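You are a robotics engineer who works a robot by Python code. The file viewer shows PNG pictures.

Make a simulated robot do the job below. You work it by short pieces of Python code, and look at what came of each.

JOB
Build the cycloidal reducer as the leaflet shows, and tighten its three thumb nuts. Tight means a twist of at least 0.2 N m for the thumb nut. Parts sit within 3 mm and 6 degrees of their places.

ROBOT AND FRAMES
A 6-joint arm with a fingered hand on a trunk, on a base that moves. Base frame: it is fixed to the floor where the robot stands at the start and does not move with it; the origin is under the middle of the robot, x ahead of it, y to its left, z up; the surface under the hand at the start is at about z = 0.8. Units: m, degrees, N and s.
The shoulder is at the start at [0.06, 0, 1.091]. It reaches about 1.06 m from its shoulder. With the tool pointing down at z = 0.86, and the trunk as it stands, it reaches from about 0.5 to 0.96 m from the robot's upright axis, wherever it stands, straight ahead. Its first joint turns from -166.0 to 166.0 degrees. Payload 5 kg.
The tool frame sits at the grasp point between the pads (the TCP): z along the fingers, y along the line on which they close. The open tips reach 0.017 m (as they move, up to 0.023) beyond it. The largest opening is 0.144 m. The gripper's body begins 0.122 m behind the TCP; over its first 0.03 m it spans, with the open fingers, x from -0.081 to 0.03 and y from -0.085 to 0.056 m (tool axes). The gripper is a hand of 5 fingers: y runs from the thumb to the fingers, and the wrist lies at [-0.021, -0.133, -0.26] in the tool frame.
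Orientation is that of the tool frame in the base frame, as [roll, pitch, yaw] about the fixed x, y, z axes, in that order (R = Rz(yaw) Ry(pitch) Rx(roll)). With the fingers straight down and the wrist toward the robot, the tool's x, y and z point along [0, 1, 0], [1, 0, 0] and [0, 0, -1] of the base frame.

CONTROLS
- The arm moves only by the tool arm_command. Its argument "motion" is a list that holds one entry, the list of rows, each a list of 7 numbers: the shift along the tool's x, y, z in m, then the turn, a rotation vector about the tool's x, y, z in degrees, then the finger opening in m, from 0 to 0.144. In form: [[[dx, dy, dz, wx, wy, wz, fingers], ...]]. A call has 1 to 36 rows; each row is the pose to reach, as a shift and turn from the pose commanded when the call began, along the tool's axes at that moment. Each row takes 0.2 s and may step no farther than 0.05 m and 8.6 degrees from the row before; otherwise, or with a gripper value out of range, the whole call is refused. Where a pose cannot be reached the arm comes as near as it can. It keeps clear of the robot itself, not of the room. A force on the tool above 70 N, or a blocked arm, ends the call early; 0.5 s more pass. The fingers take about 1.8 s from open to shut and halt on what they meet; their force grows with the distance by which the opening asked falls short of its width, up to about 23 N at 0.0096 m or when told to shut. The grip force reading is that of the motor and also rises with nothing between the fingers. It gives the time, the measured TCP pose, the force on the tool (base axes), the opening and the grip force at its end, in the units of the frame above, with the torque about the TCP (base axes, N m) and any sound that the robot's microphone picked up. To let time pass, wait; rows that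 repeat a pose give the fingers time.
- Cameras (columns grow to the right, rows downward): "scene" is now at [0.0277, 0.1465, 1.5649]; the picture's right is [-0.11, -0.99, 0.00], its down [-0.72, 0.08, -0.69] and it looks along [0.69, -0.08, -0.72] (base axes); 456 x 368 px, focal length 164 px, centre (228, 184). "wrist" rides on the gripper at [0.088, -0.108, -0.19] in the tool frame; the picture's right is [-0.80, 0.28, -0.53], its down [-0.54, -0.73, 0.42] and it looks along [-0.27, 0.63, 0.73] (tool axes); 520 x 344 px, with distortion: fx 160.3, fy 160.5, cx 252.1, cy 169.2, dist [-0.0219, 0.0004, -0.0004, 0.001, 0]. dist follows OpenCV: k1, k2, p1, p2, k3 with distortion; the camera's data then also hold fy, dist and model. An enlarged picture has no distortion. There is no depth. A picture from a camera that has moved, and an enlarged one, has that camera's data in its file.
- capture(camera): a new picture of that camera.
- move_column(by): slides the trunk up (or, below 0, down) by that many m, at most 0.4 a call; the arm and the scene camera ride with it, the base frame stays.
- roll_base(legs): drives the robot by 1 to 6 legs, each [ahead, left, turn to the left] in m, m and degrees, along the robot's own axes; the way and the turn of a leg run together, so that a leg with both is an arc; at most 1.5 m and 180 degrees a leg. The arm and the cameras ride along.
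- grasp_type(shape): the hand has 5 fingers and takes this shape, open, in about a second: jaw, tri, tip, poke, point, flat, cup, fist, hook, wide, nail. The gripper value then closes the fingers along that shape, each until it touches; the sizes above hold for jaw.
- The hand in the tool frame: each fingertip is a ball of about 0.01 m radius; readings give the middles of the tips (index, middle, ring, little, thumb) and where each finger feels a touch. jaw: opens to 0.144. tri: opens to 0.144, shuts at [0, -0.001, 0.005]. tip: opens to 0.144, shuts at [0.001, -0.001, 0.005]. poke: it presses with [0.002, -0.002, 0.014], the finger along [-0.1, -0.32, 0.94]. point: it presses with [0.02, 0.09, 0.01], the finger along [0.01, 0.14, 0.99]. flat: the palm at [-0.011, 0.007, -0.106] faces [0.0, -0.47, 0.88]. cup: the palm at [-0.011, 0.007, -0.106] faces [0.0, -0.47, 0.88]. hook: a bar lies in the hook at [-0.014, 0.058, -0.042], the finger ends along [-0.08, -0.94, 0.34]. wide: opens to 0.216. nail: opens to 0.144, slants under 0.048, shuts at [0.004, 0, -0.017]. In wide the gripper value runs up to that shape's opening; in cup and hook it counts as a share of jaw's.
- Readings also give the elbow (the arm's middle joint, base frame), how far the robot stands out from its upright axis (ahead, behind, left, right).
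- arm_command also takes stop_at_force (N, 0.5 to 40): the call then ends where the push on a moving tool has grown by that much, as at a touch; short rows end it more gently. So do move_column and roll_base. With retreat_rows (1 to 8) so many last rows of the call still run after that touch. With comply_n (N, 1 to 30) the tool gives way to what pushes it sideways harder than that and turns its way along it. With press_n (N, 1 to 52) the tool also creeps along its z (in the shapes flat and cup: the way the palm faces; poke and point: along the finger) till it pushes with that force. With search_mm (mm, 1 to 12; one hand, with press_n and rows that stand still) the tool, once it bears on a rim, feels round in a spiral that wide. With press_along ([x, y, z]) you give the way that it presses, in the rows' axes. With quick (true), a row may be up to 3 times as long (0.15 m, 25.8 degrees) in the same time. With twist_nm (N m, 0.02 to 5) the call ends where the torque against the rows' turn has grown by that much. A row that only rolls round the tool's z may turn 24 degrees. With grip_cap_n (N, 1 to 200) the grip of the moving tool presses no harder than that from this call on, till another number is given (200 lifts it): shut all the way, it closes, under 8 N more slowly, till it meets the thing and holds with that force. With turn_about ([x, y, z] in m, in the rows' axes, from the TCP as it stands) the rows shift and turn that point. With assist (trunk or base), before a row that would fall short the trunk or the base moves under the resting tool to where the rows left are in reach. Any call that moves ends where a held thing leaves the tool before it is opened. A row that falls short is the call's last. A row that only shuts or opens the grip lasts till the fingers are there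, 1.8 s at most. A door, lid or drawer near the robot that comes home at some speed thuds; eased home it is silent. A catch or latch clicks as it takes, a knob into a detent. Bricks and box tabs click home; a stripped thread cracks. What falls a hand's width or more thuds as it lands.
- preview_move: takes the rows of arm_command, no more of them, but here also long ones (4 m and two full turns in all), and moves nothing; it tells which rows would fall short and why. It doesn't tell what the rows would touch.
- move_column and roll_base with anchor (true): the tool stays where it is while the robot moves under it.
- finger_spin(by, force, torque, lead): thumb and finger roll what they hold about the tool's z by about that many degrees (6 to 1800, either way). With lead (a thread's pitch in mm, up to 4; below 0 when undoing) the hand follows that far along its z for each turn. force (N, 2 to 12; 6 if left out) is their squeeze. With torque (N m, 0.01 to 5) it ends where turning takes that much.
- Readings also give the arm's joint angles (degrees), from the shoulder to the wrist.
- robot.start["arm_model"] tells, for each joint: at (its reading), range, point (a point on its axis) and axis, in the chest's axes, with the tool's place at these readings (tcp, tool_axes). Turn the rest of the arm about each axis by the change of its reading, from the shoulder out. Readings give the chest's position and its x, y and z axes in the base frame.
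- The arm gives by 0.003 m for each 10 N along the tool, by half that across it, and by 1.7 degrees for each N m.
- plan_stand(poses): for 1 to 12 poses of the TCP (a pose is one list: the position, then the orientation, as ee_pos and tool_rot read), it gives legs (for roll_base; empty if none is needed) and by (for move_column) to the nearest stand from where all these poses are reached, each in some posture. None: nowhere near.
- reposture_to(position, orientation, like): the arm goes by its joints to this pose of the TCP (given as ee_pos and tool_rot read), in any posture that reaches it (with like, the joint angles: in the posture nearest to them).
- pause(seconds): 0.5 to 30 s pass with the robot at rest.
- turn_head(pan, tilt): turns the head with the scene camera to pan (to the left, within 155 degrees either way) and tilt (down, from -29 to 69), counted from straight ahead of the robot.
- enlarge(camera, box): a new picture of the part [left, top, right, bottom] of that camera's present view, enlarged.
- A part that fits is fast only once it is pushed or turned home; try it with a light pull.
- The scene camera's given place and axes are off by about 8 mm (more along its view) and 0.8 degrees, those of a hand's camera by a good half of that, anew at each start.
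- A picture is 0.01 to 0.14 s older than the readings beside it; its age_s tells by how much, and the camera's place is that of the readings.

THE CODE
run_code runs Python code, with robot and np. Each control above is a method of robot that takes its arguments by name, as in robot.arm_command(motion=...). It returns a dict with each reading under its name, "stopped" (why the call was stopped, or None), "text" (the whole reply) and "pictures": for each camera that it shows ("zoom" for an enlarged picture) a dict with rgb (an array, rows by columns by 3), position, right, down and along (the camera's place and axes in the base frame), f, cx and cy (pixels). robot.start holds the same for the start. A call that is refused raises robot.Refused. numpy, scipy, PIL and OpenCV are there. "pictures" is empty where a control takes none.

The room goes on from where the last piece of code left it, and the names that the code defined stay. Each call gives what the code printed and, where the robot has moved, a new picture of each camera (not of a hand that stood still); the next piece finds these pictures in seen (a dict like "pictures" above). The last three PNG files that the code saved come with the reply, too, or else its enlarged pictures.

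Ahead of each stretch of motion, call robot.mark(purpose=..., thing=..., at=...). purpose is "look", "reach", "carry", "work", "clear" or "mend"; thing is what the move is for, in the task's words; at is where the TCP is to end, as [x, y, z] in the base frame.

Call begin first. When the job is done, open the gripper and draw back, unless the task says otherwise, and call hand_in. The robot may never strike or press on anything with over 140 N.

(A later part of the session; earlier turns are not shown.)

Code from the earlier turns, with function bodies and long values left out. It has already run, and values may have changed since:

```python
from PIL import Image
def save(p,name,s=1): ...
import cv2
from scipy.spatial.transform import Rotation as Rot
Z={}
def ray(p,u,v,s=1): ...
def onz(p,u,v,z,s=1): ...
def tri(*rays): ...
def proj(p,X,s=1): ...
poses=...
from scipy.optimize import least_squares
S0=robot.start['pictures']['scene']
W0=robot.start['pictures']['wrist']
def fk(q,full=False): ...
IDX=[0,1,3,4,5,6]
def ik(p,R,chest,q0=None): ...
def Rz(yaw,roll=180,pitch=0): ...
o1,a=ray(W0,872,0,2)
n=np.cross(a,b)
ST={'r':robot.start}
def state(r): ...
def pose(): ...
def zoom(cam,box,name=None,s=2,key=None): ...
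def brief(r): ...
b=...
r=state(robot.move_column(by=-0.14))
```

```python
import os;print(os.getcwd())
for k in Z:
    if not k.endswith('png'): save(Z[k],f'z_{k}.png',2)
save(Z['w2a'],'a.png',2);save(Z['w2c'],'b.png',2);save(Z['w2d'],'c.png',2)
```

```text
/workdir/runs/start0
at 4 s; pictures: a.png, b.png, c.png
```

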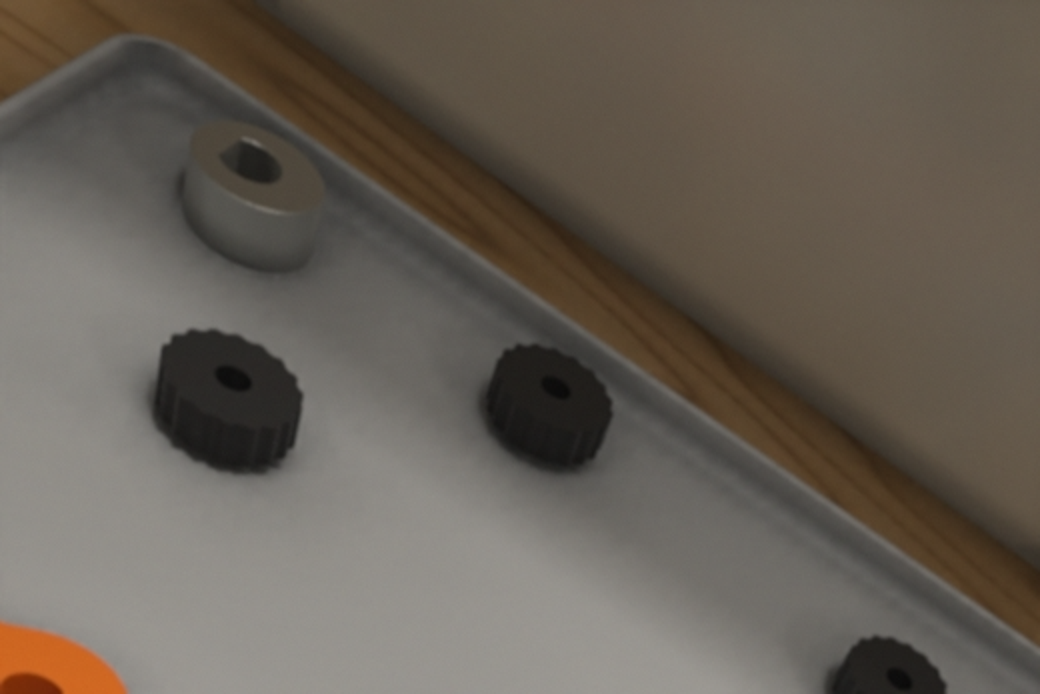

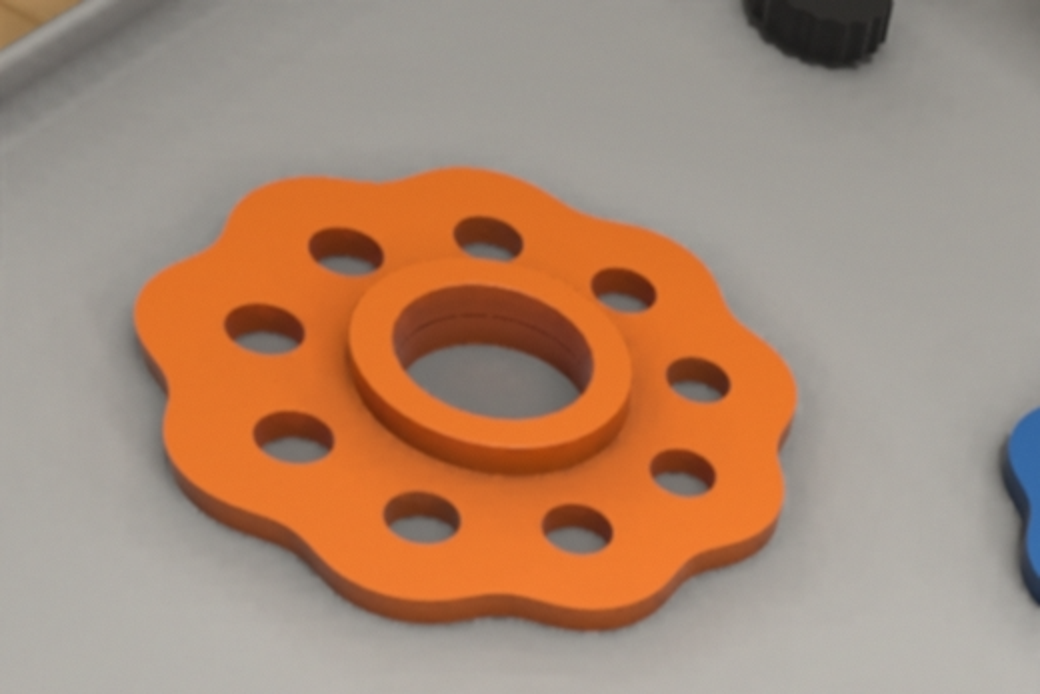

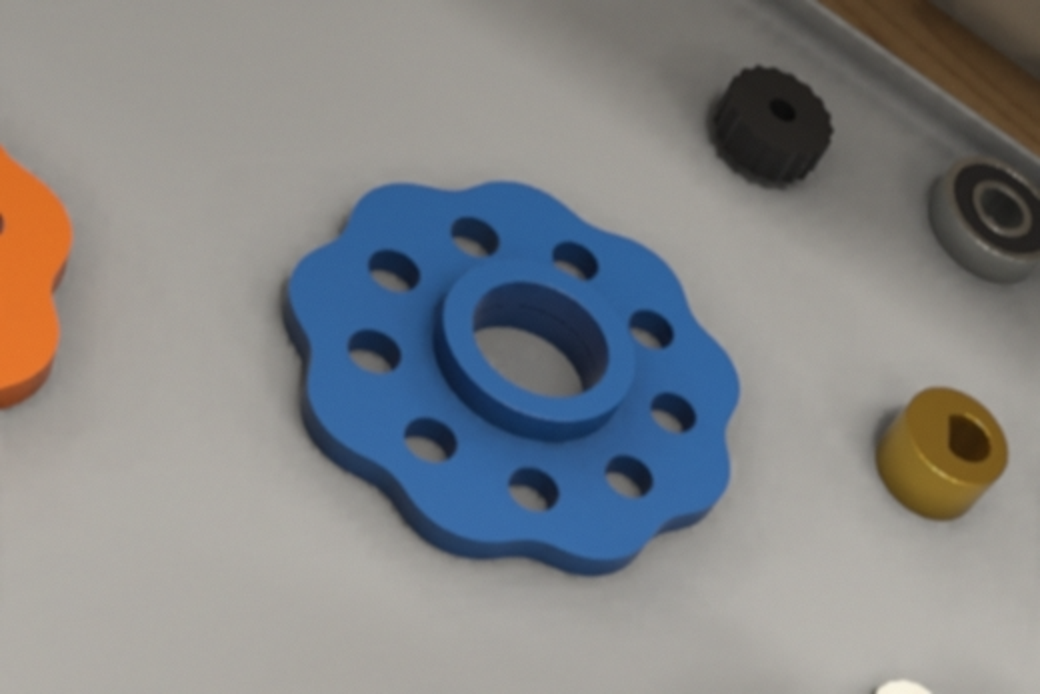

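View /workdir/runs/start0/z_w2e.png

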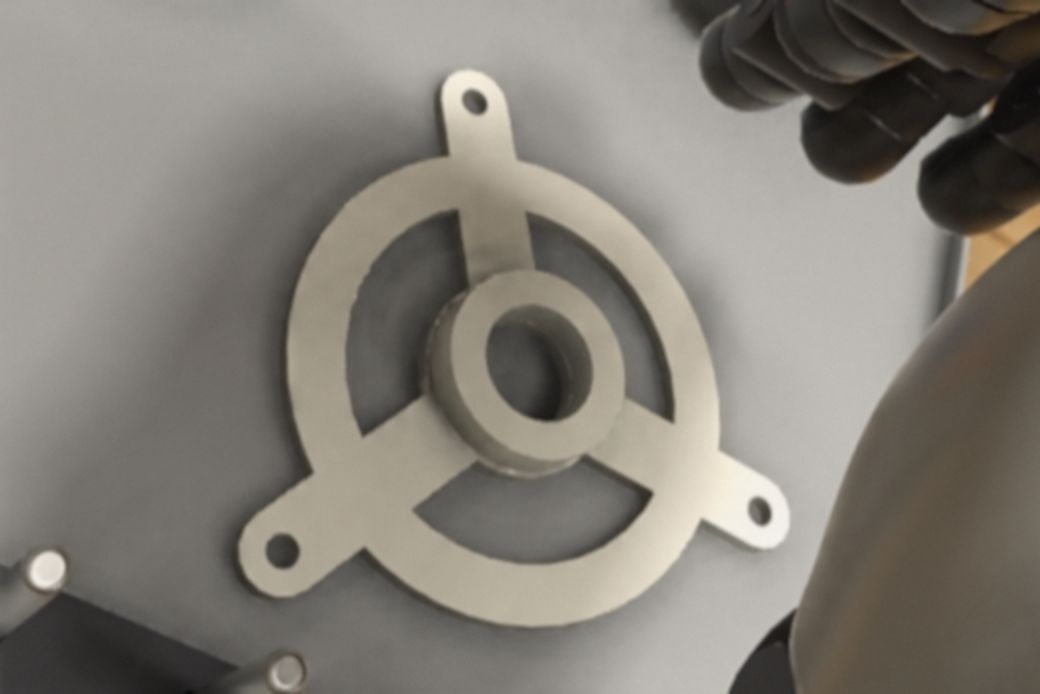

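View /workdir/runs/start0/z_w2f.png

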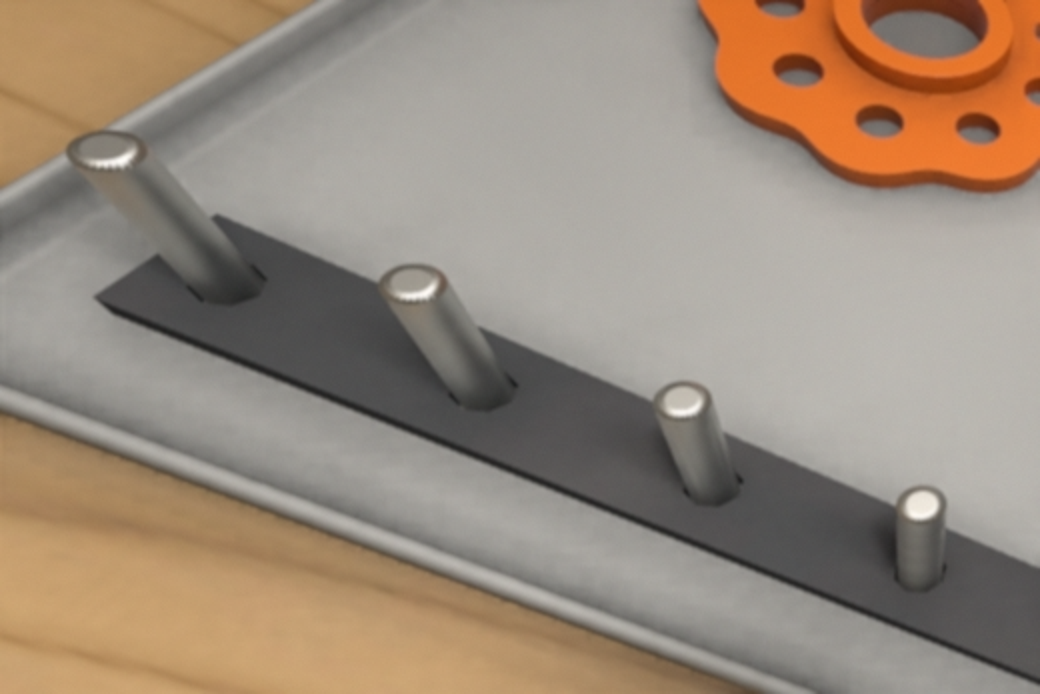

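View /workdir/runs/start0/z_w2g.png

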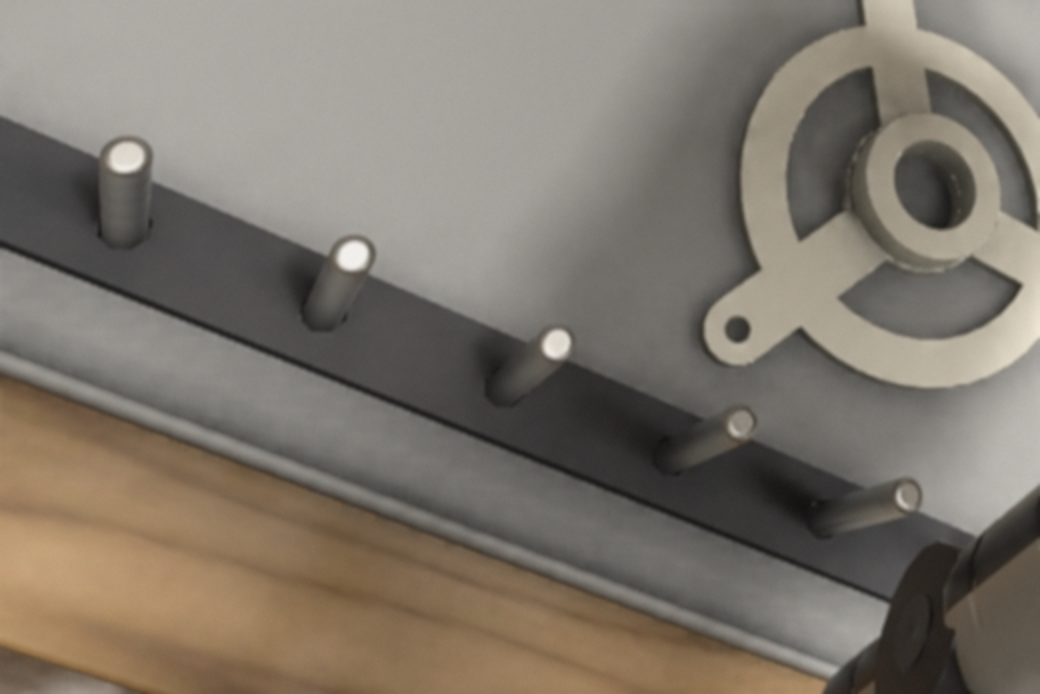

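View /workdir/runs/start0/z_w1b.png

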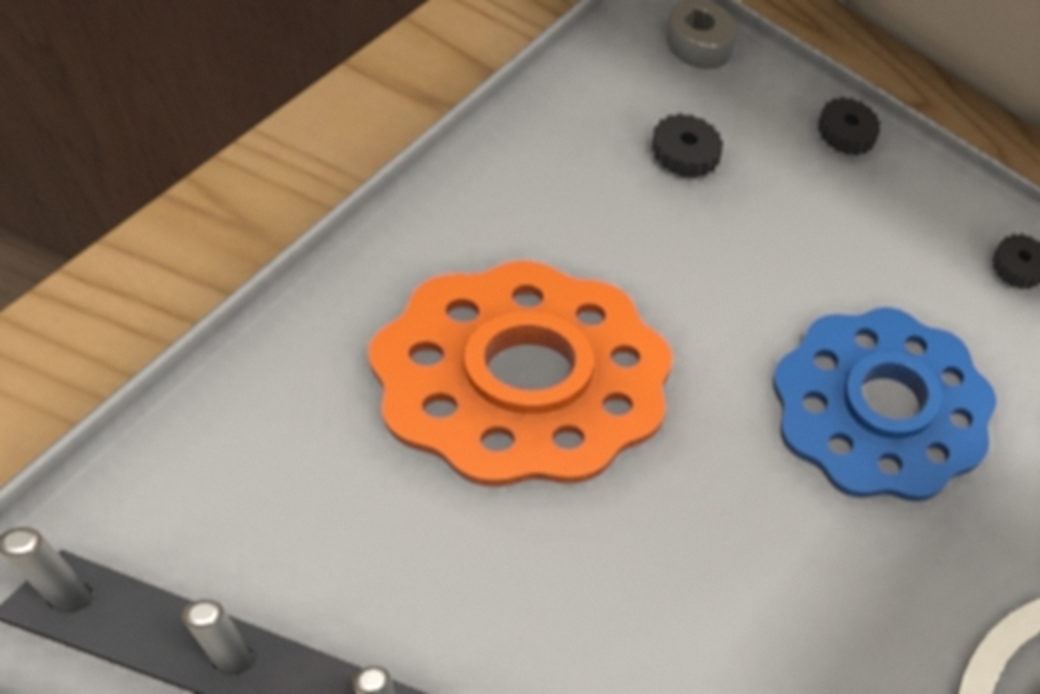

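View /workdir/runs/start0/z_w1c.png

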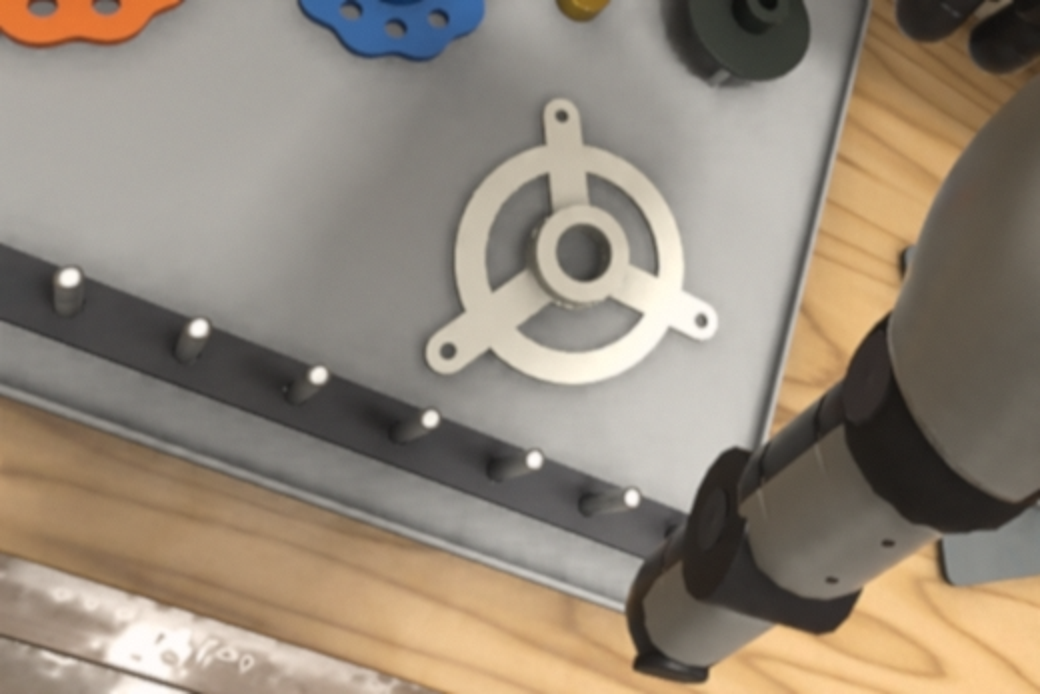

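View /workdir/runs/start0/z_w0d.png

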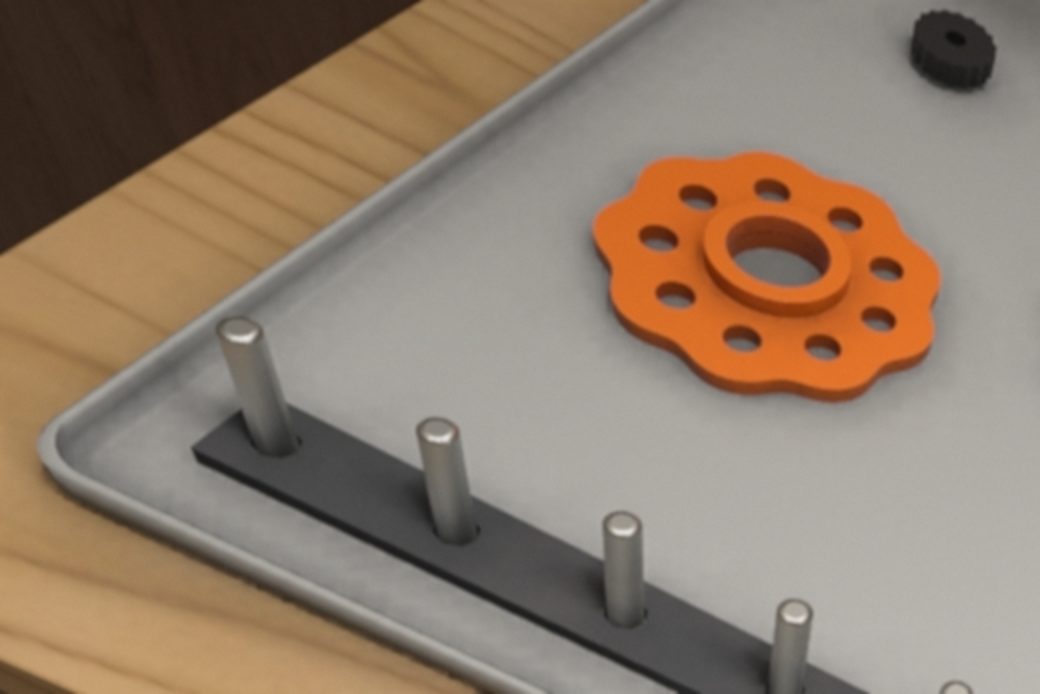

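View /workdir/runs/start0/z_s2a.png

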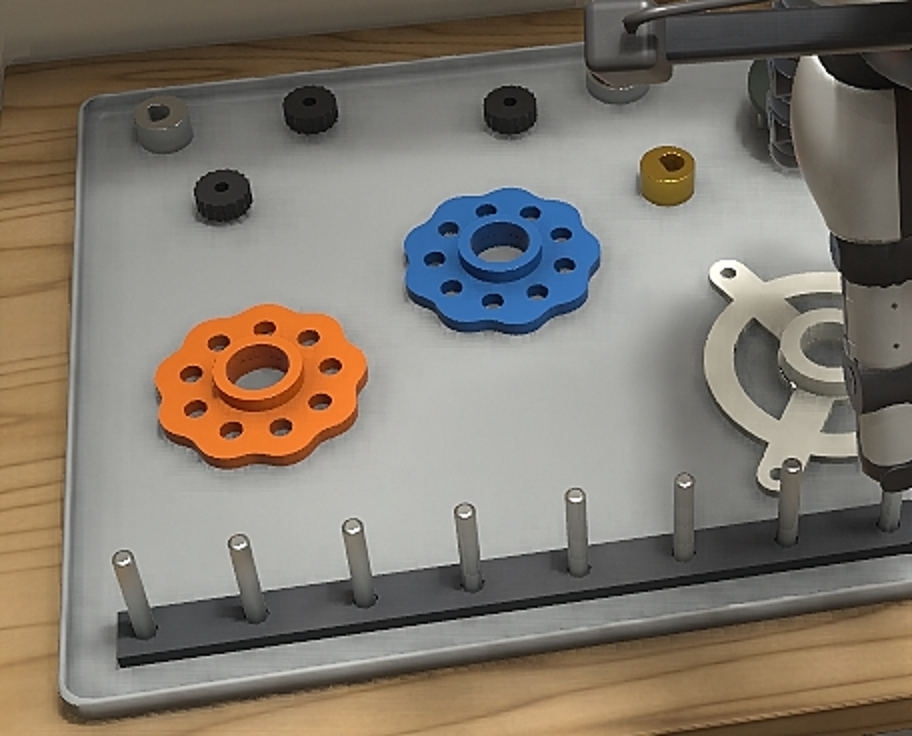

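```python
OBS=[]
def add(key,**kw):
    for n,uv in kw.items(): OBS.append((key,n,uv))
def addl(key,pre,l,start=1):
    for i,uv in enumerate(l): OBS.append((key,f'{pre}{i+start}',uv))
addl('w2c','o',[(488,239),(624,290),(698,380),(683,473),(577,529),(422,517),(294,437),(264,329),(346,251)])
addl('w1b','o',[(527,296),(590,314),(625,356),(618,404),(568,437),(497,438),(440,405),(426,353),(462,310)])
addl('w0d','o',[(772,190),(845,219),(886,269),(878,319),(822,347),(742,338),(675,294),(658,238),(697,197)])
addl('w2d','b',[(475,237),(575,261),(651,330),(673,413),(628,476),(533,489),(430,440),(374,352),(394,271)])
addl('w1b','b',[(866,338),(915,345),(952,377),(960,418),(937,453),(890,464),(840,444),(815,402),(825,361)])
addl('w0b','b',[(401,390),(451,403),(488,437),(497,475),(473,504),(427,507),(376,484),(351,442),(361,405)])
addl('w0d','p',[(240,330),(438,430),(622,524),(794,612)]);addl('w1b','p',[(21,543),(204,613),(372,680)])
addl('w1c','p',[(69,277),(198,328),(318,375),(430,419),(534,459),(631,497)],4)
addl('w2f','p',[(107,151),(413,283),(683,400),(921,503)]);addl('w2g','p',[(126,156),(353,254),(556,343),(740,423),(907,495)],4)
addl('w0c','p',[(66,255),(182,314),(289,369),(392,420),(487,468),(577,515)],5)
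addl('s0a','p',[(103,520),(217,504),(329,488),(440,473),(550,458),(658,443),(766,429),(872,414)])
addl('s0b','p',[(65,531),(174,517),(281,502),(387,488),(492,473)],5)
addl('s2a','p',[(122,557),(238,541),(351,526),(464,510),(575,495),(684,480),(792,465)])
addl('w2e','c',[(475,101),(760,511),(283,550)]);addl('w1c','c',[(562,116),(701,320),(448,350)]);addl('w0c','c',[(417,153),(559,358),(304,348)]);addl('s0b','c',[(244,304),(499,378)]);addl('s2a','c',[(728,272)])
addl('w2a','n',[(233,378),(556,387),(899,678)]);add('w2b',n3=(303,203),brg=(523,299));addl('w1b','n',[(689,138),(851,119),(1024,256)]);addl('w0b','n',[(223,184),(384,185),(559,331)]);addl('s0a','n',[(215,143),(309,51),(515,52)]);addl('s2a','n',[(221,187),(309,102),(510,102)])
add('w0b',brg=(677,383),hub=(843,510));add('s0a',brg=(630,15));add('s0b',brg=(144,89),hub=(354,76));add('w1a',brg=(558,654));add('w0c',hub=(627,51));add('w1c',hub=(766,3))
CAL={'wrist':np.zeros(6),'scene':np.zeros(6)}
def cal(p,c=None,st=None):
    c=CAL[p['cam']] if c is None else c
    A=np.array([p['right'],p['down'],p['along']],float).T
    U,_,Vt=np.linalg.svd(A);A=U@Vt
    q=dict(p);q['position']=np.array(p['position'])+A@c[:3];B=A@Rot.from_rotvec(c[3:]).as_matrix()
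    if st is not None:
        q['position']=q['position']+st[:3];B=Rot.from_rotvec(st[3:]).as_matrix()@B
    q['right'],q['down'],q['along']=B.T
    return q
def initpts():
    names=sorted({n for _,n,_ in OBS});P={}
    for n in names:
        rs=[ray(cal(Z[k]),*uv,2) for k,m,uv in OBS if m==n]
        P[n]=tri(*rs)[0] if len(rs)>1 and np.ptp([r[0] for r in rs],axis=0).max()>0.02 else rs[0][0]+rs[0][1]*(0.83-rs[0][0][2])/rs[0][1][2]
    return P
P=initpts()
def auto(key,pre,l):
    c=[n for n in P if n[0]==pre and n[1:].isdigit()];uv=proj(cal(Z[key]),np.array([P[n] for n in c]),2);l=np.array(l,float)
    uv=uv-uv.mean(0)+l.mean(0)
    for x in l: OBS.append((key,c[np.argmin(np.linalg.norm(uv-x,axis=1))],tuple(x)))
auto('s0a','o',[(254,289),(298,297),(319,327),(307,364),(267,390),(217,392),(182,371),(179,335),(208,303)])
auto('s0a','b',[(486,166),(531,169),(561,191),(562,223),(533,251),(487,260),(446,247),(429,216),(446,185)])
auto('s2a','b',[(486,210),(530,212),(561,234),(565,264),(538,291),(492,300),(451,287),(434,259),(448,229)])
auto('s2a','o',[(264,328),(309,337),(330,366),(320,401),(280,427),(231,430),(195,409),(191,373),(218,342)])
def station(k): return (Z[k]['cam'],tuple(np.round(Z[k]['position'],4)))
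EXTRA=[]
def BA(verbose=True):
    global P,STN
    P0=initpts();names=list(P0);sts=sorted({station(k) for k,_,_ in OBS});keys=sorted({k for k,_,_ in OBS})
    by={k:([names.index(n) for kk,n,_ in OBS if kk==k],np.array([uv for kk,n,uv in OBS if kk==k],float)) for k in keys}
    def un(x): return {'wrist':x[:6],'scene':x[6:12]},x[12:12+6*len(sts)].reshape(-1,6),x[12+6*len(sts):].reshape(-1,3)
    def f(x):
        C,S,X=un(x);res=[]
        for k in keys:
            i,uv=by[k];res.append((proj(cal(Z[k],C[Z[k]['cam']],S[sts.index(station(k))]),X[i],2)-uv).ravel()/0.7)
        res+=[C['wrist'][:3]/0.003,C['wrist'][3:]/0.005,C['scene'][:3]/0.006,C['scene'][3:]/0.01,(S[:,:3]/0.0003).ravel(),(S[:,3:]/0.0007).ravel()]
        D=dict(zip(names,X))
        for e in EXTRA: res.append(np.atleast_1d(e(D,C)))
        return np.concatenate(res)
    x0=np.r_[CAL['wrist'],CAL['scene'],np.zeros(6*len(sts)),np.array([P0[n] for n in names]).ravel()]
    s=least_squares(f,x0,x_scale=1e-3,loss='soft_l1',f_scale=2)
    C,S,X=un(s.x);CAL.update({k:v.copy() for k,v in C.items()});P=dict(zip(names,X));STN=dict(zip(sts,S))
    sd=np.sqrt(np.diag(np.linalg.pinv(s.jac.T@s.jac)))
    if verbose:
        for j,k in enumerate(['wrist','scene']): print(k,CAL[k][:3]*1000,np.degrees(CAL[k][3:]),'sd',sd[6*j:6*j+3]*1000,np.degrees(sd[6*j+3:6*j+6]))
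        for k in keys:
            i,uv=by[k];e=proj(cal(Z[k],None,STN[station(k)]),X[i],2)-uv;print(k,round(float(np.sqrt((e**2).mean())),2),end='; ')
        print()
        for k in sts: print(k[0],np.array(k[1]),STN[k][:3]*1000,np.degrees(STN[k][3:]))
BA()
for n in P: print(n,P[n])
```

```text
wrist [-0.8673  0.9759 -0.3359] [ 0.0764 -0.2798  0.207 ] sd [2.7567 2.7755 2.7054] [0.1374 0.1295 0.1873]
scene [ 0.524  -5.2051  1.2565] [-0.3688  0.1103 -0.3135] sd [2.9298 3.0221 2.8957] [0.143  0.13   0.2051]
s0a 0.52; s0b 0.48; s2a 0.46; w0b 0.57; w0c 0.63; w0d 0.3; w1a 1.04; w1b 0.39; w1c 0.36; w2a 0.37; w2b 0.63; w2c 0.18; w2d 0.31; w2e 0.21; w2f 0.41; w2g 0.3; 
scene [0.0277 0.1465 1.5649] [-0.1337  0.0838  0.1871] [ 0.0026 -0.002   0.0052]
scene [0.1488 0.2067 1.4247] [ 0.1451 -0.0864 -0.1803] [-0.0038  0.0039 -0.0045]
wrist [0.429  0.1156 1.2533] [-0.0044 -0.1273 -0.463 ] [-0.0231  0.035  -0.0756]
wrist [0.5513 0.1743 1.1119] [-0.227  -0.1204  0.3319] [ 0.0195 -0.0663  0.0841]
wrist [0.5513 0.1745 1.2528] [0.2195 0.2685 0.0706] [ 0.0098  0.02   -0.003 ]
b1 [0.8277 0.2306 0.8029]
b2 [0.8371 0.2126 0.8039]
b3 [0.8333 0.1922 0.8039]
b4 [0.8177 0.1791 0.8037]
b5 [0.7967 0.1792 0.8044]
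b6 [0.7817 0.1923 0.8036]
b7 [0.7778 0.2126 0.8038]
b8 [0.7889 0.2305 0.8028]
b9 [0.8072 0.2374 0.804 ]
brg [0.936  0.142  0.8037]
c1 [0.7885 0.1053 0.8001]
c2 [ 0.7326 -0.0011  0.7997]
c3 [0.6688 0.1004 0.7992]
hub [0.8775 0.0469 0.8522]
n1 [0.862  0.3351 0.808 ]
n2 [0.9199 0.2949 0.8089]
n3 [0.9084 0.1974 0.8097]
o1 [0.7656 0.3327 0.803 ]
o2 [0.7726 0.3134 0.8024]
o3 [0.764  0.2937 0.8036]
o4 [0.7466 0.2843 0.8025]
o5 [0.7263 0.2886 0.8025]
o6 [0.7139 0.305  0.8021]
o7 [0.7142 0.3254 0.8026]
o8 [0.7281 0.341  0.8022]
o9 [0.7482 0.3436 0.8029]
p1 [0.6153 0.3534 0.8476]
p10 [ 0.6943 -0.0573  0.7475]
p2 [0.6184 0.3118 0.8475]
p3 [0.6213 0.27   0.8473]
p4 [0.6243 0.2282 0.8473]
p5 [0.6271 0.1863 0.8476]
p6 [0.63   0.1444 0.8473]
p7 [0.6329 0.1025 0.8473]
p8 [0.636  0.0606 0.8471]
p9 [0.6388 0.0189 0.8475]
at 4 s; pictures: none, as the robot has not moved
```

```python
from PIL import ImageDraw
def C_(k):
    p=Z[k] if isinstance(k,str) else k
    return cal(p,None,STN.get((p['cam'],tuple(np.round(p['position'],4)))))
def ortho(k,c,half,n=600,grid=0.005,gain=1.0):
    p=C_(k);t=np.linspace(half,-half,n);X,Y=np.meshgrid(c[0]+t,c[1]+t,indexing='ij')
    uv=proj(p,np.stack([X.ravel(),Y.ravel(),np.full(n*n,c[2])],1)).astype(np.float32).reshape(n,n,2)
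    im=cv2.remap(np.asarray(p['rgb']).astype(np.uint8),uv[...,0],uv[...,1],cv2.INTER_CUBIC)
    im=np.clip(im.astype(float)*gain,0,255).astype(np.uint8)
    if grid:
        m=int(half/grid)
        for i in range(-m,m+1):
            for j in range(-m,m+1):
                cv2.circle(im,(int(round((half-j*grid)/(2*half)*(n-1))),int(round((half-i*grid)/(2*half)*(n-1)))),2 if i==j==0 else 1,(255,0,0) if i==j==0 else (0,255,0),-1)
    return im
def mont(ims,name,cols=None):
    cols=cols or len(ims);h=max(i.shape[0] for i in ims);w=max(i.shape[1] for i in ims);rows=-(-len(ims)//cols)
    M=np.zeros((rows*h,cols*w,3),np.uint8)
    for i,im in enumerate(ims): M[(i//cols)*h:(i//cols)*h+im.shape[0],(i%cols)*w:(i%cols)*w+im.shape[1]]=im
    Image.fromarray(M).save(name)
add('w2b',yc=(490,531));add('w0b',yc=(647,490),gc=(232,75));add('w2a',gc=(251,161));add('w1b',gc=(700,19));add('s2a',yc=(672,161),gc=(158,113))
P=initpts();print(P['yc'],P['gc'])
mont([ortho('w2b',P['brg'],0.02,400,gain=1.6),ortho('w2b',P['yc'],0.02,400,gain=1.6),ortho('w2a',P['gc'],0.02,400,gain=1.6),ortho('w2b',P['n3'],0.02,400,gain=2.5)],'a.png',2)
bc=np.mean([P[f'b{i}'] for i in range(1,10)],0);oc=np.mean([P[f'o{i}'] for i in range(1,10)],0);cc=np.mean([P[f'c{i}'] for i in range(1,4)],0)
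print(bc,oc,cc,[np.linalg.norm(P[f'c{i}']-cc) for i in (1,2,3)],np.mean([np.linalg.norm(P[f'b{i}']-bc) for i in range(1,10)]))
mont([ortho('w2d',bc,0.055,550,0.01),ortho('w2c',oc,0.055,550,0.01)],'b.png')
mont([ortho('w2e',cc,0.085,600,0.01),ortho('s0c',[0.79,-0.21,0.81],0.12,600,0.01)],'c.png')
```

```text
[0.8496 0.1244 0.8162] [0.9184 0.3683 0.8096]
[0.8067 0.2074 0.8047] [0.7419 0.3141 0.803 ] [0.7292 0.0685 0.8013] [np.float64(0.06909931700561374), np.float64(0.06948978940448751), np.float64(0.06951891432239832)] 0.030043010808347908
at 4 s; pictures: a.png, b.png, c.png
```

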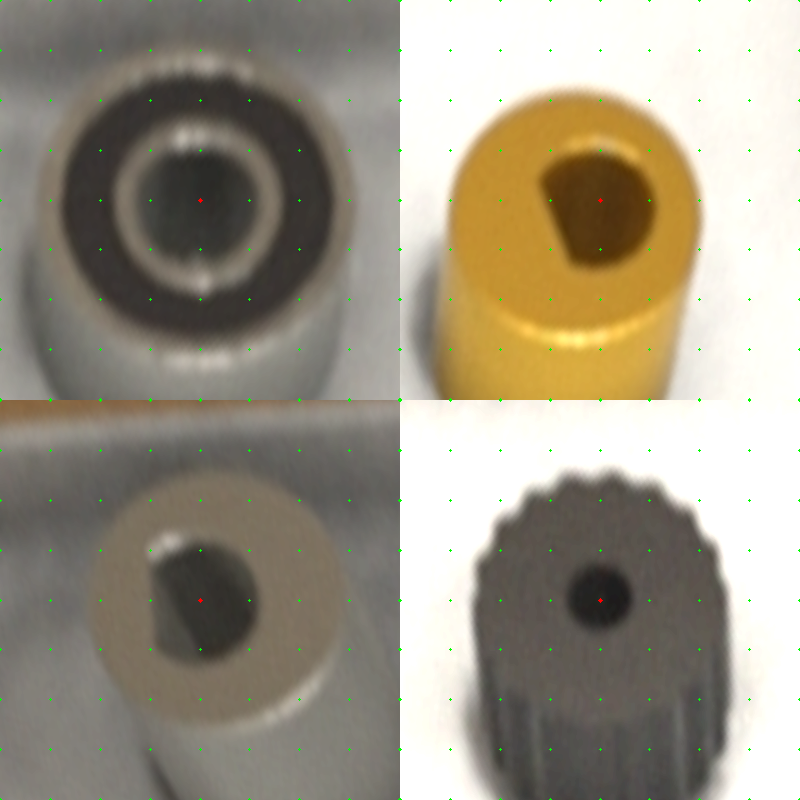

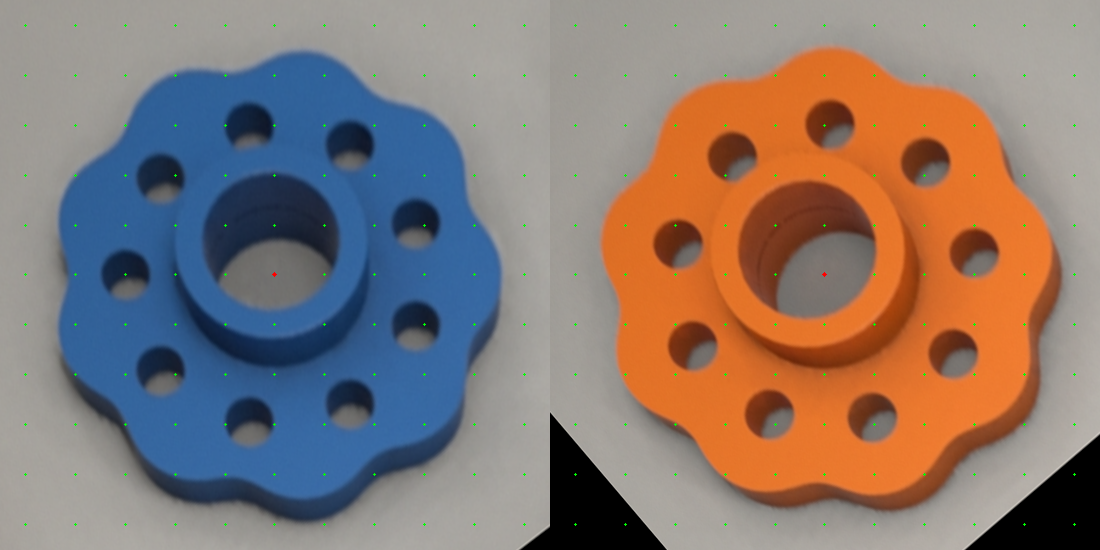

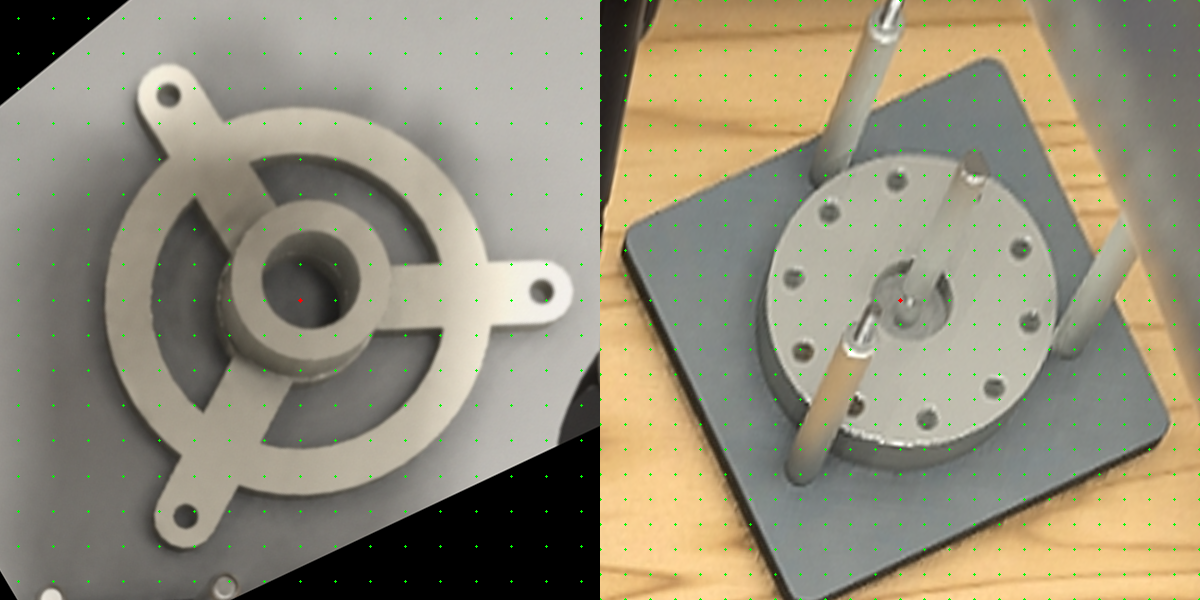

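```python
mont([ortho('w2b',[0.93,0.14,0.803],0.08,640,0.01,gain=1.5),ortho('w0b',[0.93,0.14,0.803],0.08,640,0.01,gain=1.3)],'a.png')
robot.mark(purpose='reach',thing='bearing',at=[0.936,0.142,0.86])
r=state(robot.grasp_type(shape='nail'));print(r['text'])
```

```text
t: 4.8
ee_pos: [0.6605, 0.0866, 0.9239]
tool_rot: [179.9, 0.1, 89.8]
contact_force: [0.3, -0.4, 0.6]
moment: [-0.04, -0.02, 0.01]
opening: 0.1401
grasp_force: 0.0
shape: nail
fingertips: [[0.0002, 0.0759, 0.0053], [-0.013, -0.004, -0.061], [-0.0367, -0.011, -0.0718], [-0.0519, -0.0132, -0.0799], [-0.0001, -0.0829, 0.0033]]
joint angles: [-1.0, -14.4, 0.0, 126.6, -10.5, 35.7, -7.3]
elbow: [0.1324, 0.0596, 1.3013]
trunk travel left (down, up): [-0.36, 0.23]
robot x, y, heading: [0.1216, 0.0624, 0.0]
stands out: [0.628, 0.319, 0.319, 0.319]
chest position: [0.1216, 0.0608, 0.9503]
chest axes: [[1.0, 0.0, -0.0004], [0.0, 1.0, -0.0004], [0.0004, 0.0004, 1.0]]
head pan, tilt: [-6.6, 46.2]
at 5 s; pictures: scene, wrist, a.png
```

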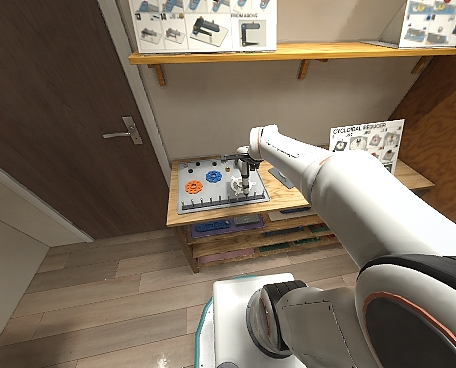

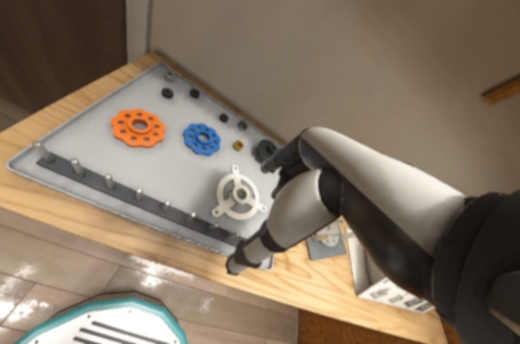

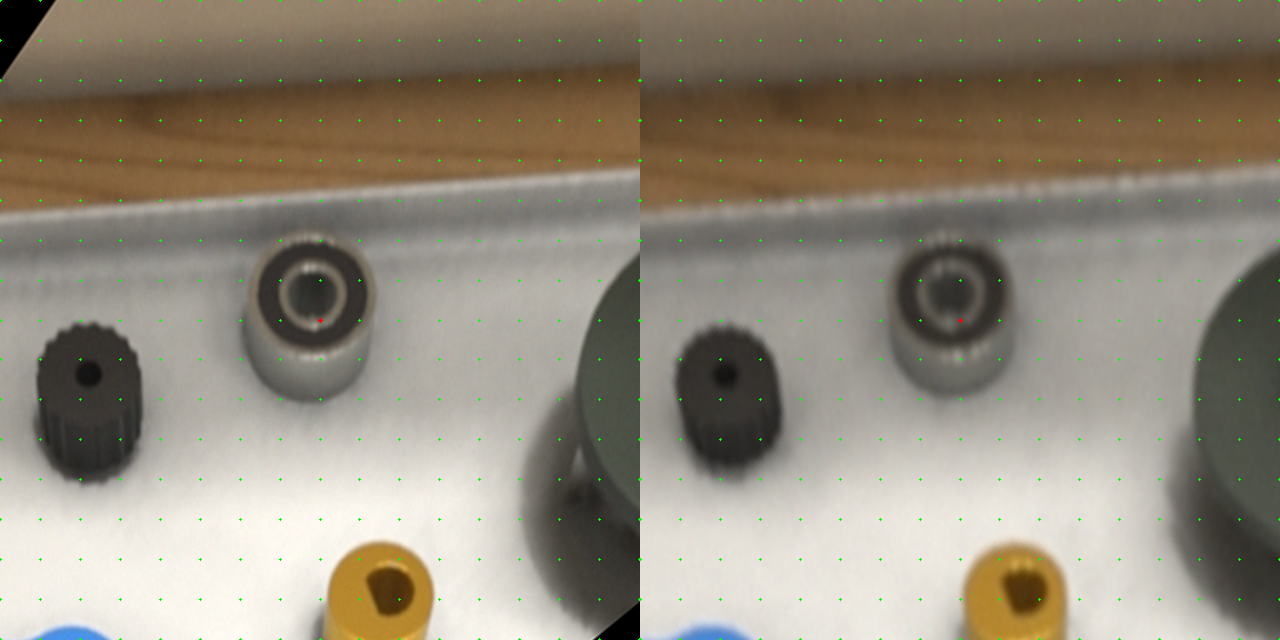

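```python
zoom('wrist',[450,55,520,125],'a.png',key='w2w')
zoom('scene',[270,40,346,101],'b.png',key='s2w')
zoom('scene',[130,50,206,172],'c.png',key='s2x')
```

```text
at 5 s; pictures: a.png, b.png, c.png
```

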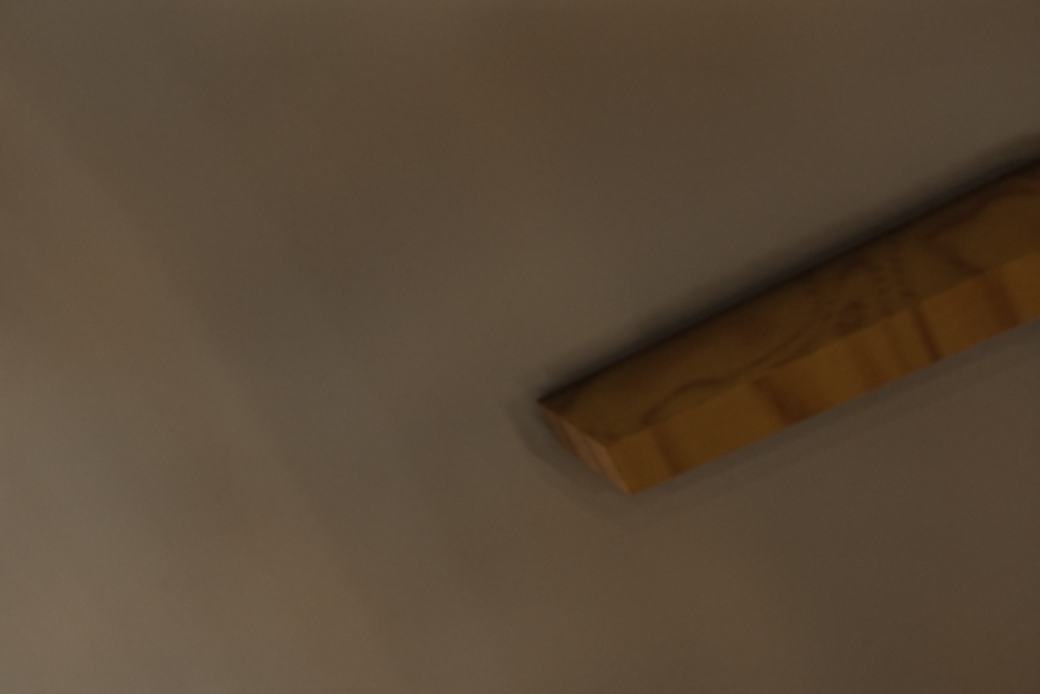

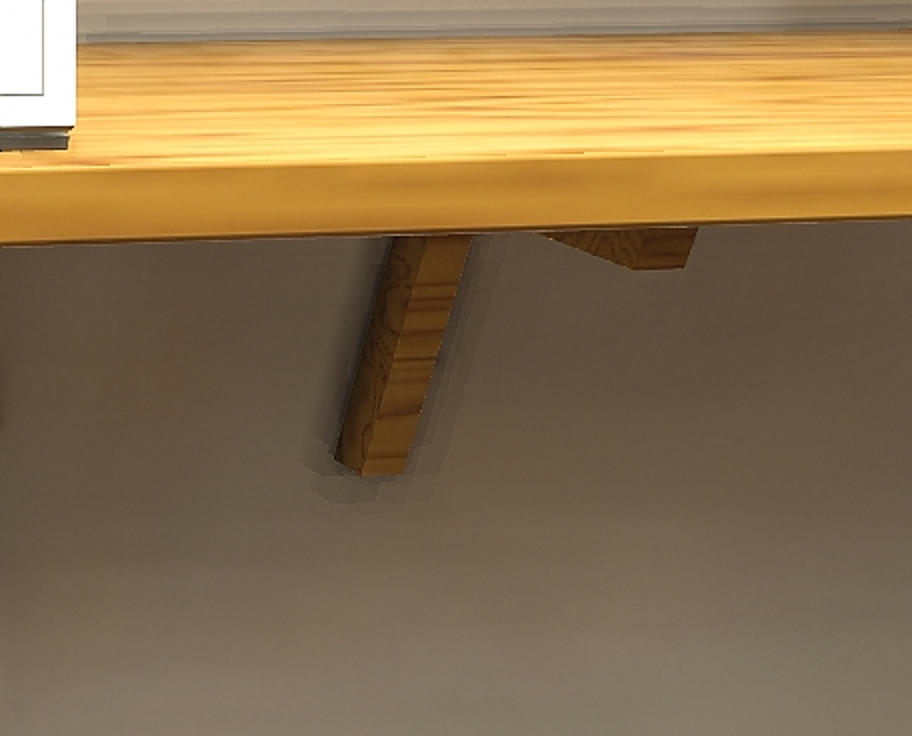

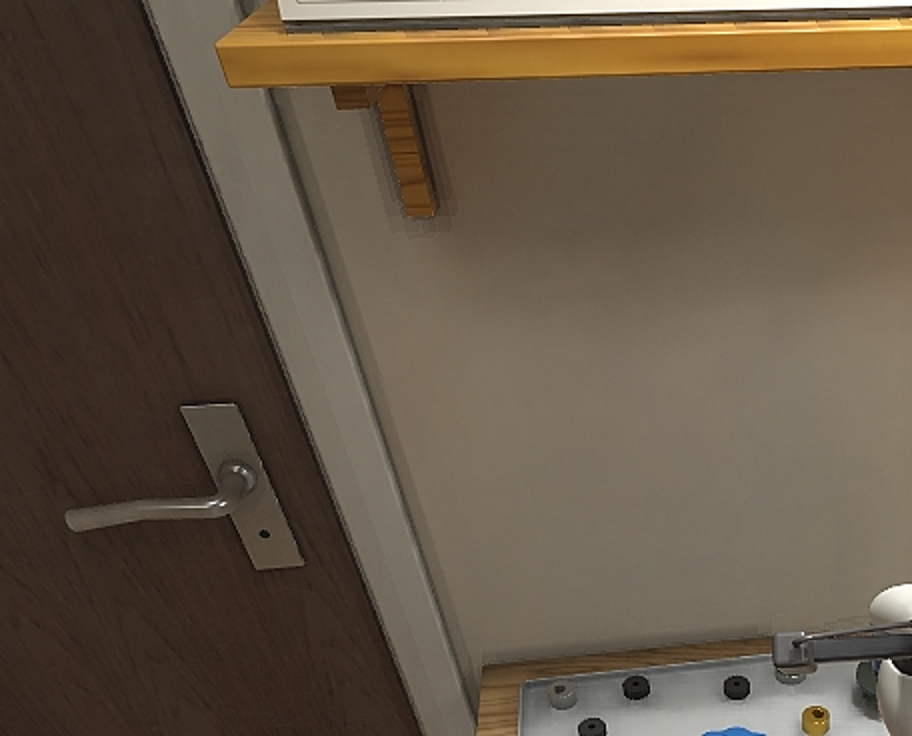

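```python
print(tri(ray(C_('w2w'),538,401,2),ray(C_('s2w'),334,458,2)),tri(ray(C_('w2w'),631,493,2),ray(C_('s2w'),401,474,2)))
for uv in [(482,665),(760,636)]: print(onz(C_('s2x'),*uv,0.792,2))
from scipy.spatial.transform import Slerp
from scipy.interpolate import PchipInterpolator
GRIP={'g':0.14}
def torows(pl,base=None):
    p0,R0=pose() if base is None else base
    return [[*map(float,R0.T@(p-p0)),*map(float,np.degrees(Rot.from_matrix(R0.T@R).as_rotvec())),float(g)] for p,R,g in pl]
def path(wps,g=None,v=0.04,w=7.5,blend=0.03,gspan=(0,1),nmin=2,base=None):
    """smooth path through waypoints [(pos,R)], corners rounded, eased at both ends"""
    p0,R0=pose() if base is None else base
    ps=[p0]+[np.array(a[0],float) for a in wps];Rs=[R0]+[a[1] for a in wps]
    rv=[np.zeros(3)]
    for R in Rs[1:]:
        x=Rot.from_matrix(R@R0.T).as_rotvec();n=np.linalg.norm(x)
        if n>1e-6:
            alt=x*(1-2*np.pi/n)
            if np.linalg.norm(alt-rv[-1])<np.linalg.norm(x-rv[-1]): x=alt
        rv.append(x)
    K=np.c_[np.array(ps),np.array(rv)]
    L=[max(np.linalg.norm(K[i+1,:3]-K[i,:3])/v,np.degrees(np.linalg.norm(K[i+1,3:]-K[i,3:]))/w,1e-3) for i in range(len(wps))]
    s=np.r_[0,np.cumsum(L)];T=s[-1];ds=0.02;pad=int(2*blend/v/ds)+1
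    ss=np.linspace(0,T,max(int(T/ds),3));D=np.stack([np.interp(ss,s,K[:,j]) for j in range(6)],1)
    if len(wps)>1 and blend>0:
        pad=min(pad,len(D)-1)
        E=np.r_[2*D[0]-D[pad:0:-1],D,2*D[-1]-D[-2:-pad-2:-1]];k=np.hanning(2*pad+1)**3;k/=k.sum()
        D=np.stack([np.convolve(E[:,j],k,'valid') for j in range(6)],1)
    n=max(nmin,int(np.ceil(T+1.5)));ta=min(1.5,n/2)
    tt=np.linspace(0,n,400);vel=np.minimum(1,np.minimum(tt,n-tt)/ta);c=np.r_[0,np.cumsum((vel[1:]+vel[:-1])/2)];c=c/c[-1]*T
    u=np.interp(np.arange(1,n+1),tt,c);g0=GRIP['g'];g=g0 if g is None else g;out=[]
    for i,x in enumerate(u):
        d=np.array([np.interp(x,ss,D[:,j]) for j in range(6)])
        a=np.clip(((i+1)/n-gspan[0])/max(gspan[1]-gspan[0],1e-6),0,1)
        out.append((d[:3],Rot.from_rotvec(d[3:]).as_matrix()@R0,g0+(g-g0)*a))
    return out
LOG=[]
def run(pl,quiet=False,base=None,**kw):
    r=state(robot.arm_command(motion=[torows(pl,base)],**kw));GRIP['g']=pl[-1][2];LOG.append(r['text'])
    if not quiet: show(r)
    return r
def show(r):
    skip=('trunk travel','robot x','stands out','chest','head pan','elbow','shape','fingertips')
    print(' | '.join(l for l in r['text'].split('\n') if not l.startswith(skip)))
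    ft=np.array(r['fingertips']);print('   index',ft[0],'thumb',ft[4],'mid',(ft[0]+ft[4])/2)
def go(wps,g=None,v=0.04,w=7.5,blend=0.03,gspan=(0,1),nmin=2,quiet=False,**kw):
    return run(path(wps,g,v,w,blend,gspan,nmin),quiet,**kw)
def chk(pl):
    q=np.array(ST['r']['joint angles'],float);ch=np.array(ST['r']['chest position']);Q=[]
    for p,R,g in pl:
        q,e=ik(p,R,ch,q);Q.append(np.r_[q[IDX],e])
    Q=np.array(Q);print('n',len(pl),'end',Q[-1].round(1),'min',Q.min(0).round(0),'max',Q.max(0).round(1))
pl=path([([0.84,0.142,0.915],Rz(50)),([0.918,0.142,0.875],Rz(30))],g=0.042,gspan=(0,0.7));chk(pl)
print(robot.preview_move(motion=[torows(pl)])['text'])
```

```text
(array([ 1.0319, -0.2358,  1.2031]), [0.0005327940004304888, 0.0005327940004305993]) (array([ 1.0098, -0.2542,  1.2029]), [0.00012346703355096993, 0.00012346703355076768])
[0.9871 0.4538 0.792 ]
[1.0063 0.1685 0.792 ]
n 10 end [-16.   42.7  59.5 -62.7  85.3  61.6   0. ] min [-16. -12.  60. -63.  36.  -0.   0.] max [ -2.4  42.7 125.  -15.1  85.3  61.6   0. ]
every row is in reach
fingertips at the last pose, as now bent (base frame): [[0.954, 0.078, 0.869], [0.903, 0.14, 0.935], [0.879, 0.135, 0.946], [0.865, 0.128, 0.954], [0.874, 0.215, 0.871]]
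at 5 s; pictures: scene, wrist
```

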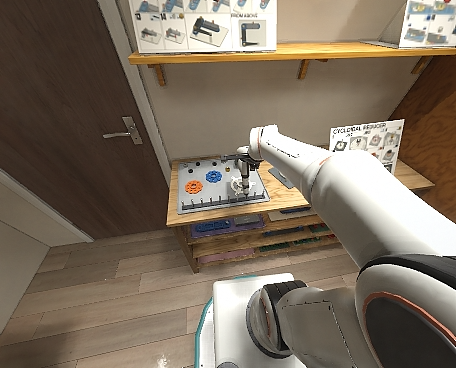

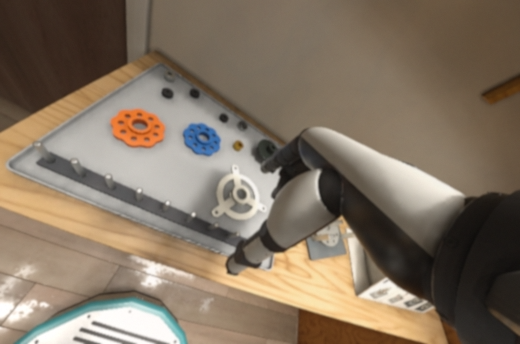

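```python
robot.mark(purpose='reach',thing='bearing',at=[0.92,0.142,0.875])
r=go([([0.84,0.142,0.915],Rz(50)),([0.92,0.142,0.875],Rz(32))],g=0.042,gspan=(0,0.7));print(r['fingertips'])
def zat(cam,X,half,name=None,key=None,s=2):
    p=dict(ST['r']['pictures'].get(cam) or robot.capture(camera=cam)['pictures'][cam]);p['cam']=cam
    u,v=proj(cal(p),np.array(X,float))[0];H,W=p['rgb'].shape[:2];hv=half*H/W
    u=np.clip(u,half,W-half);v=np.clip(v,hv,H-hv)
    return zoom(cam,[u-half,v-hv,u+half,v+hv],name,s,key)
zat('wrist',[0.925,0.142,0.84],55,'a.png','w3a');zat('scene',[0.92,0.142,0.92],45,'b.png','s3a');zoom('scene',[325,118,407,190],'c.png',key='l2')
```

```text
t: 7.9 | ee_pos: [0.9165, 0.1441, 0.8748] | tool_rot: [-179.7, -0.1, 32.4] | contact_force: [0.4, -0.1, 0.3] | moment: [-0.02, -0.02, 0.0] | opening: 0.0408 | grasp_force: 0.1 | joint angles: [-15.7, 41.1, 0.0, 62.0, -61.4, 82.3, 61.3] | joints allow a turn about the tool's z of: [30.0, -140.0]
   index [ 0.0034  0.0318 -0.0152] thumb [ 0.0014 -0.0321 -0.0172] mid [ 0.0024 -0.0001 -0.0162]
[[0.0034, 0.0318, -0.0152], [-0.0122, -0.005, -0.067], [-0.0343, -0.0105, -0.0787], [-0.0515, -0.0124, -0.0878], [0.0014, -0.0321, -0.0172]]
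at 8 s; pictures: scene, wrist, a.png, b.png, c.png
```

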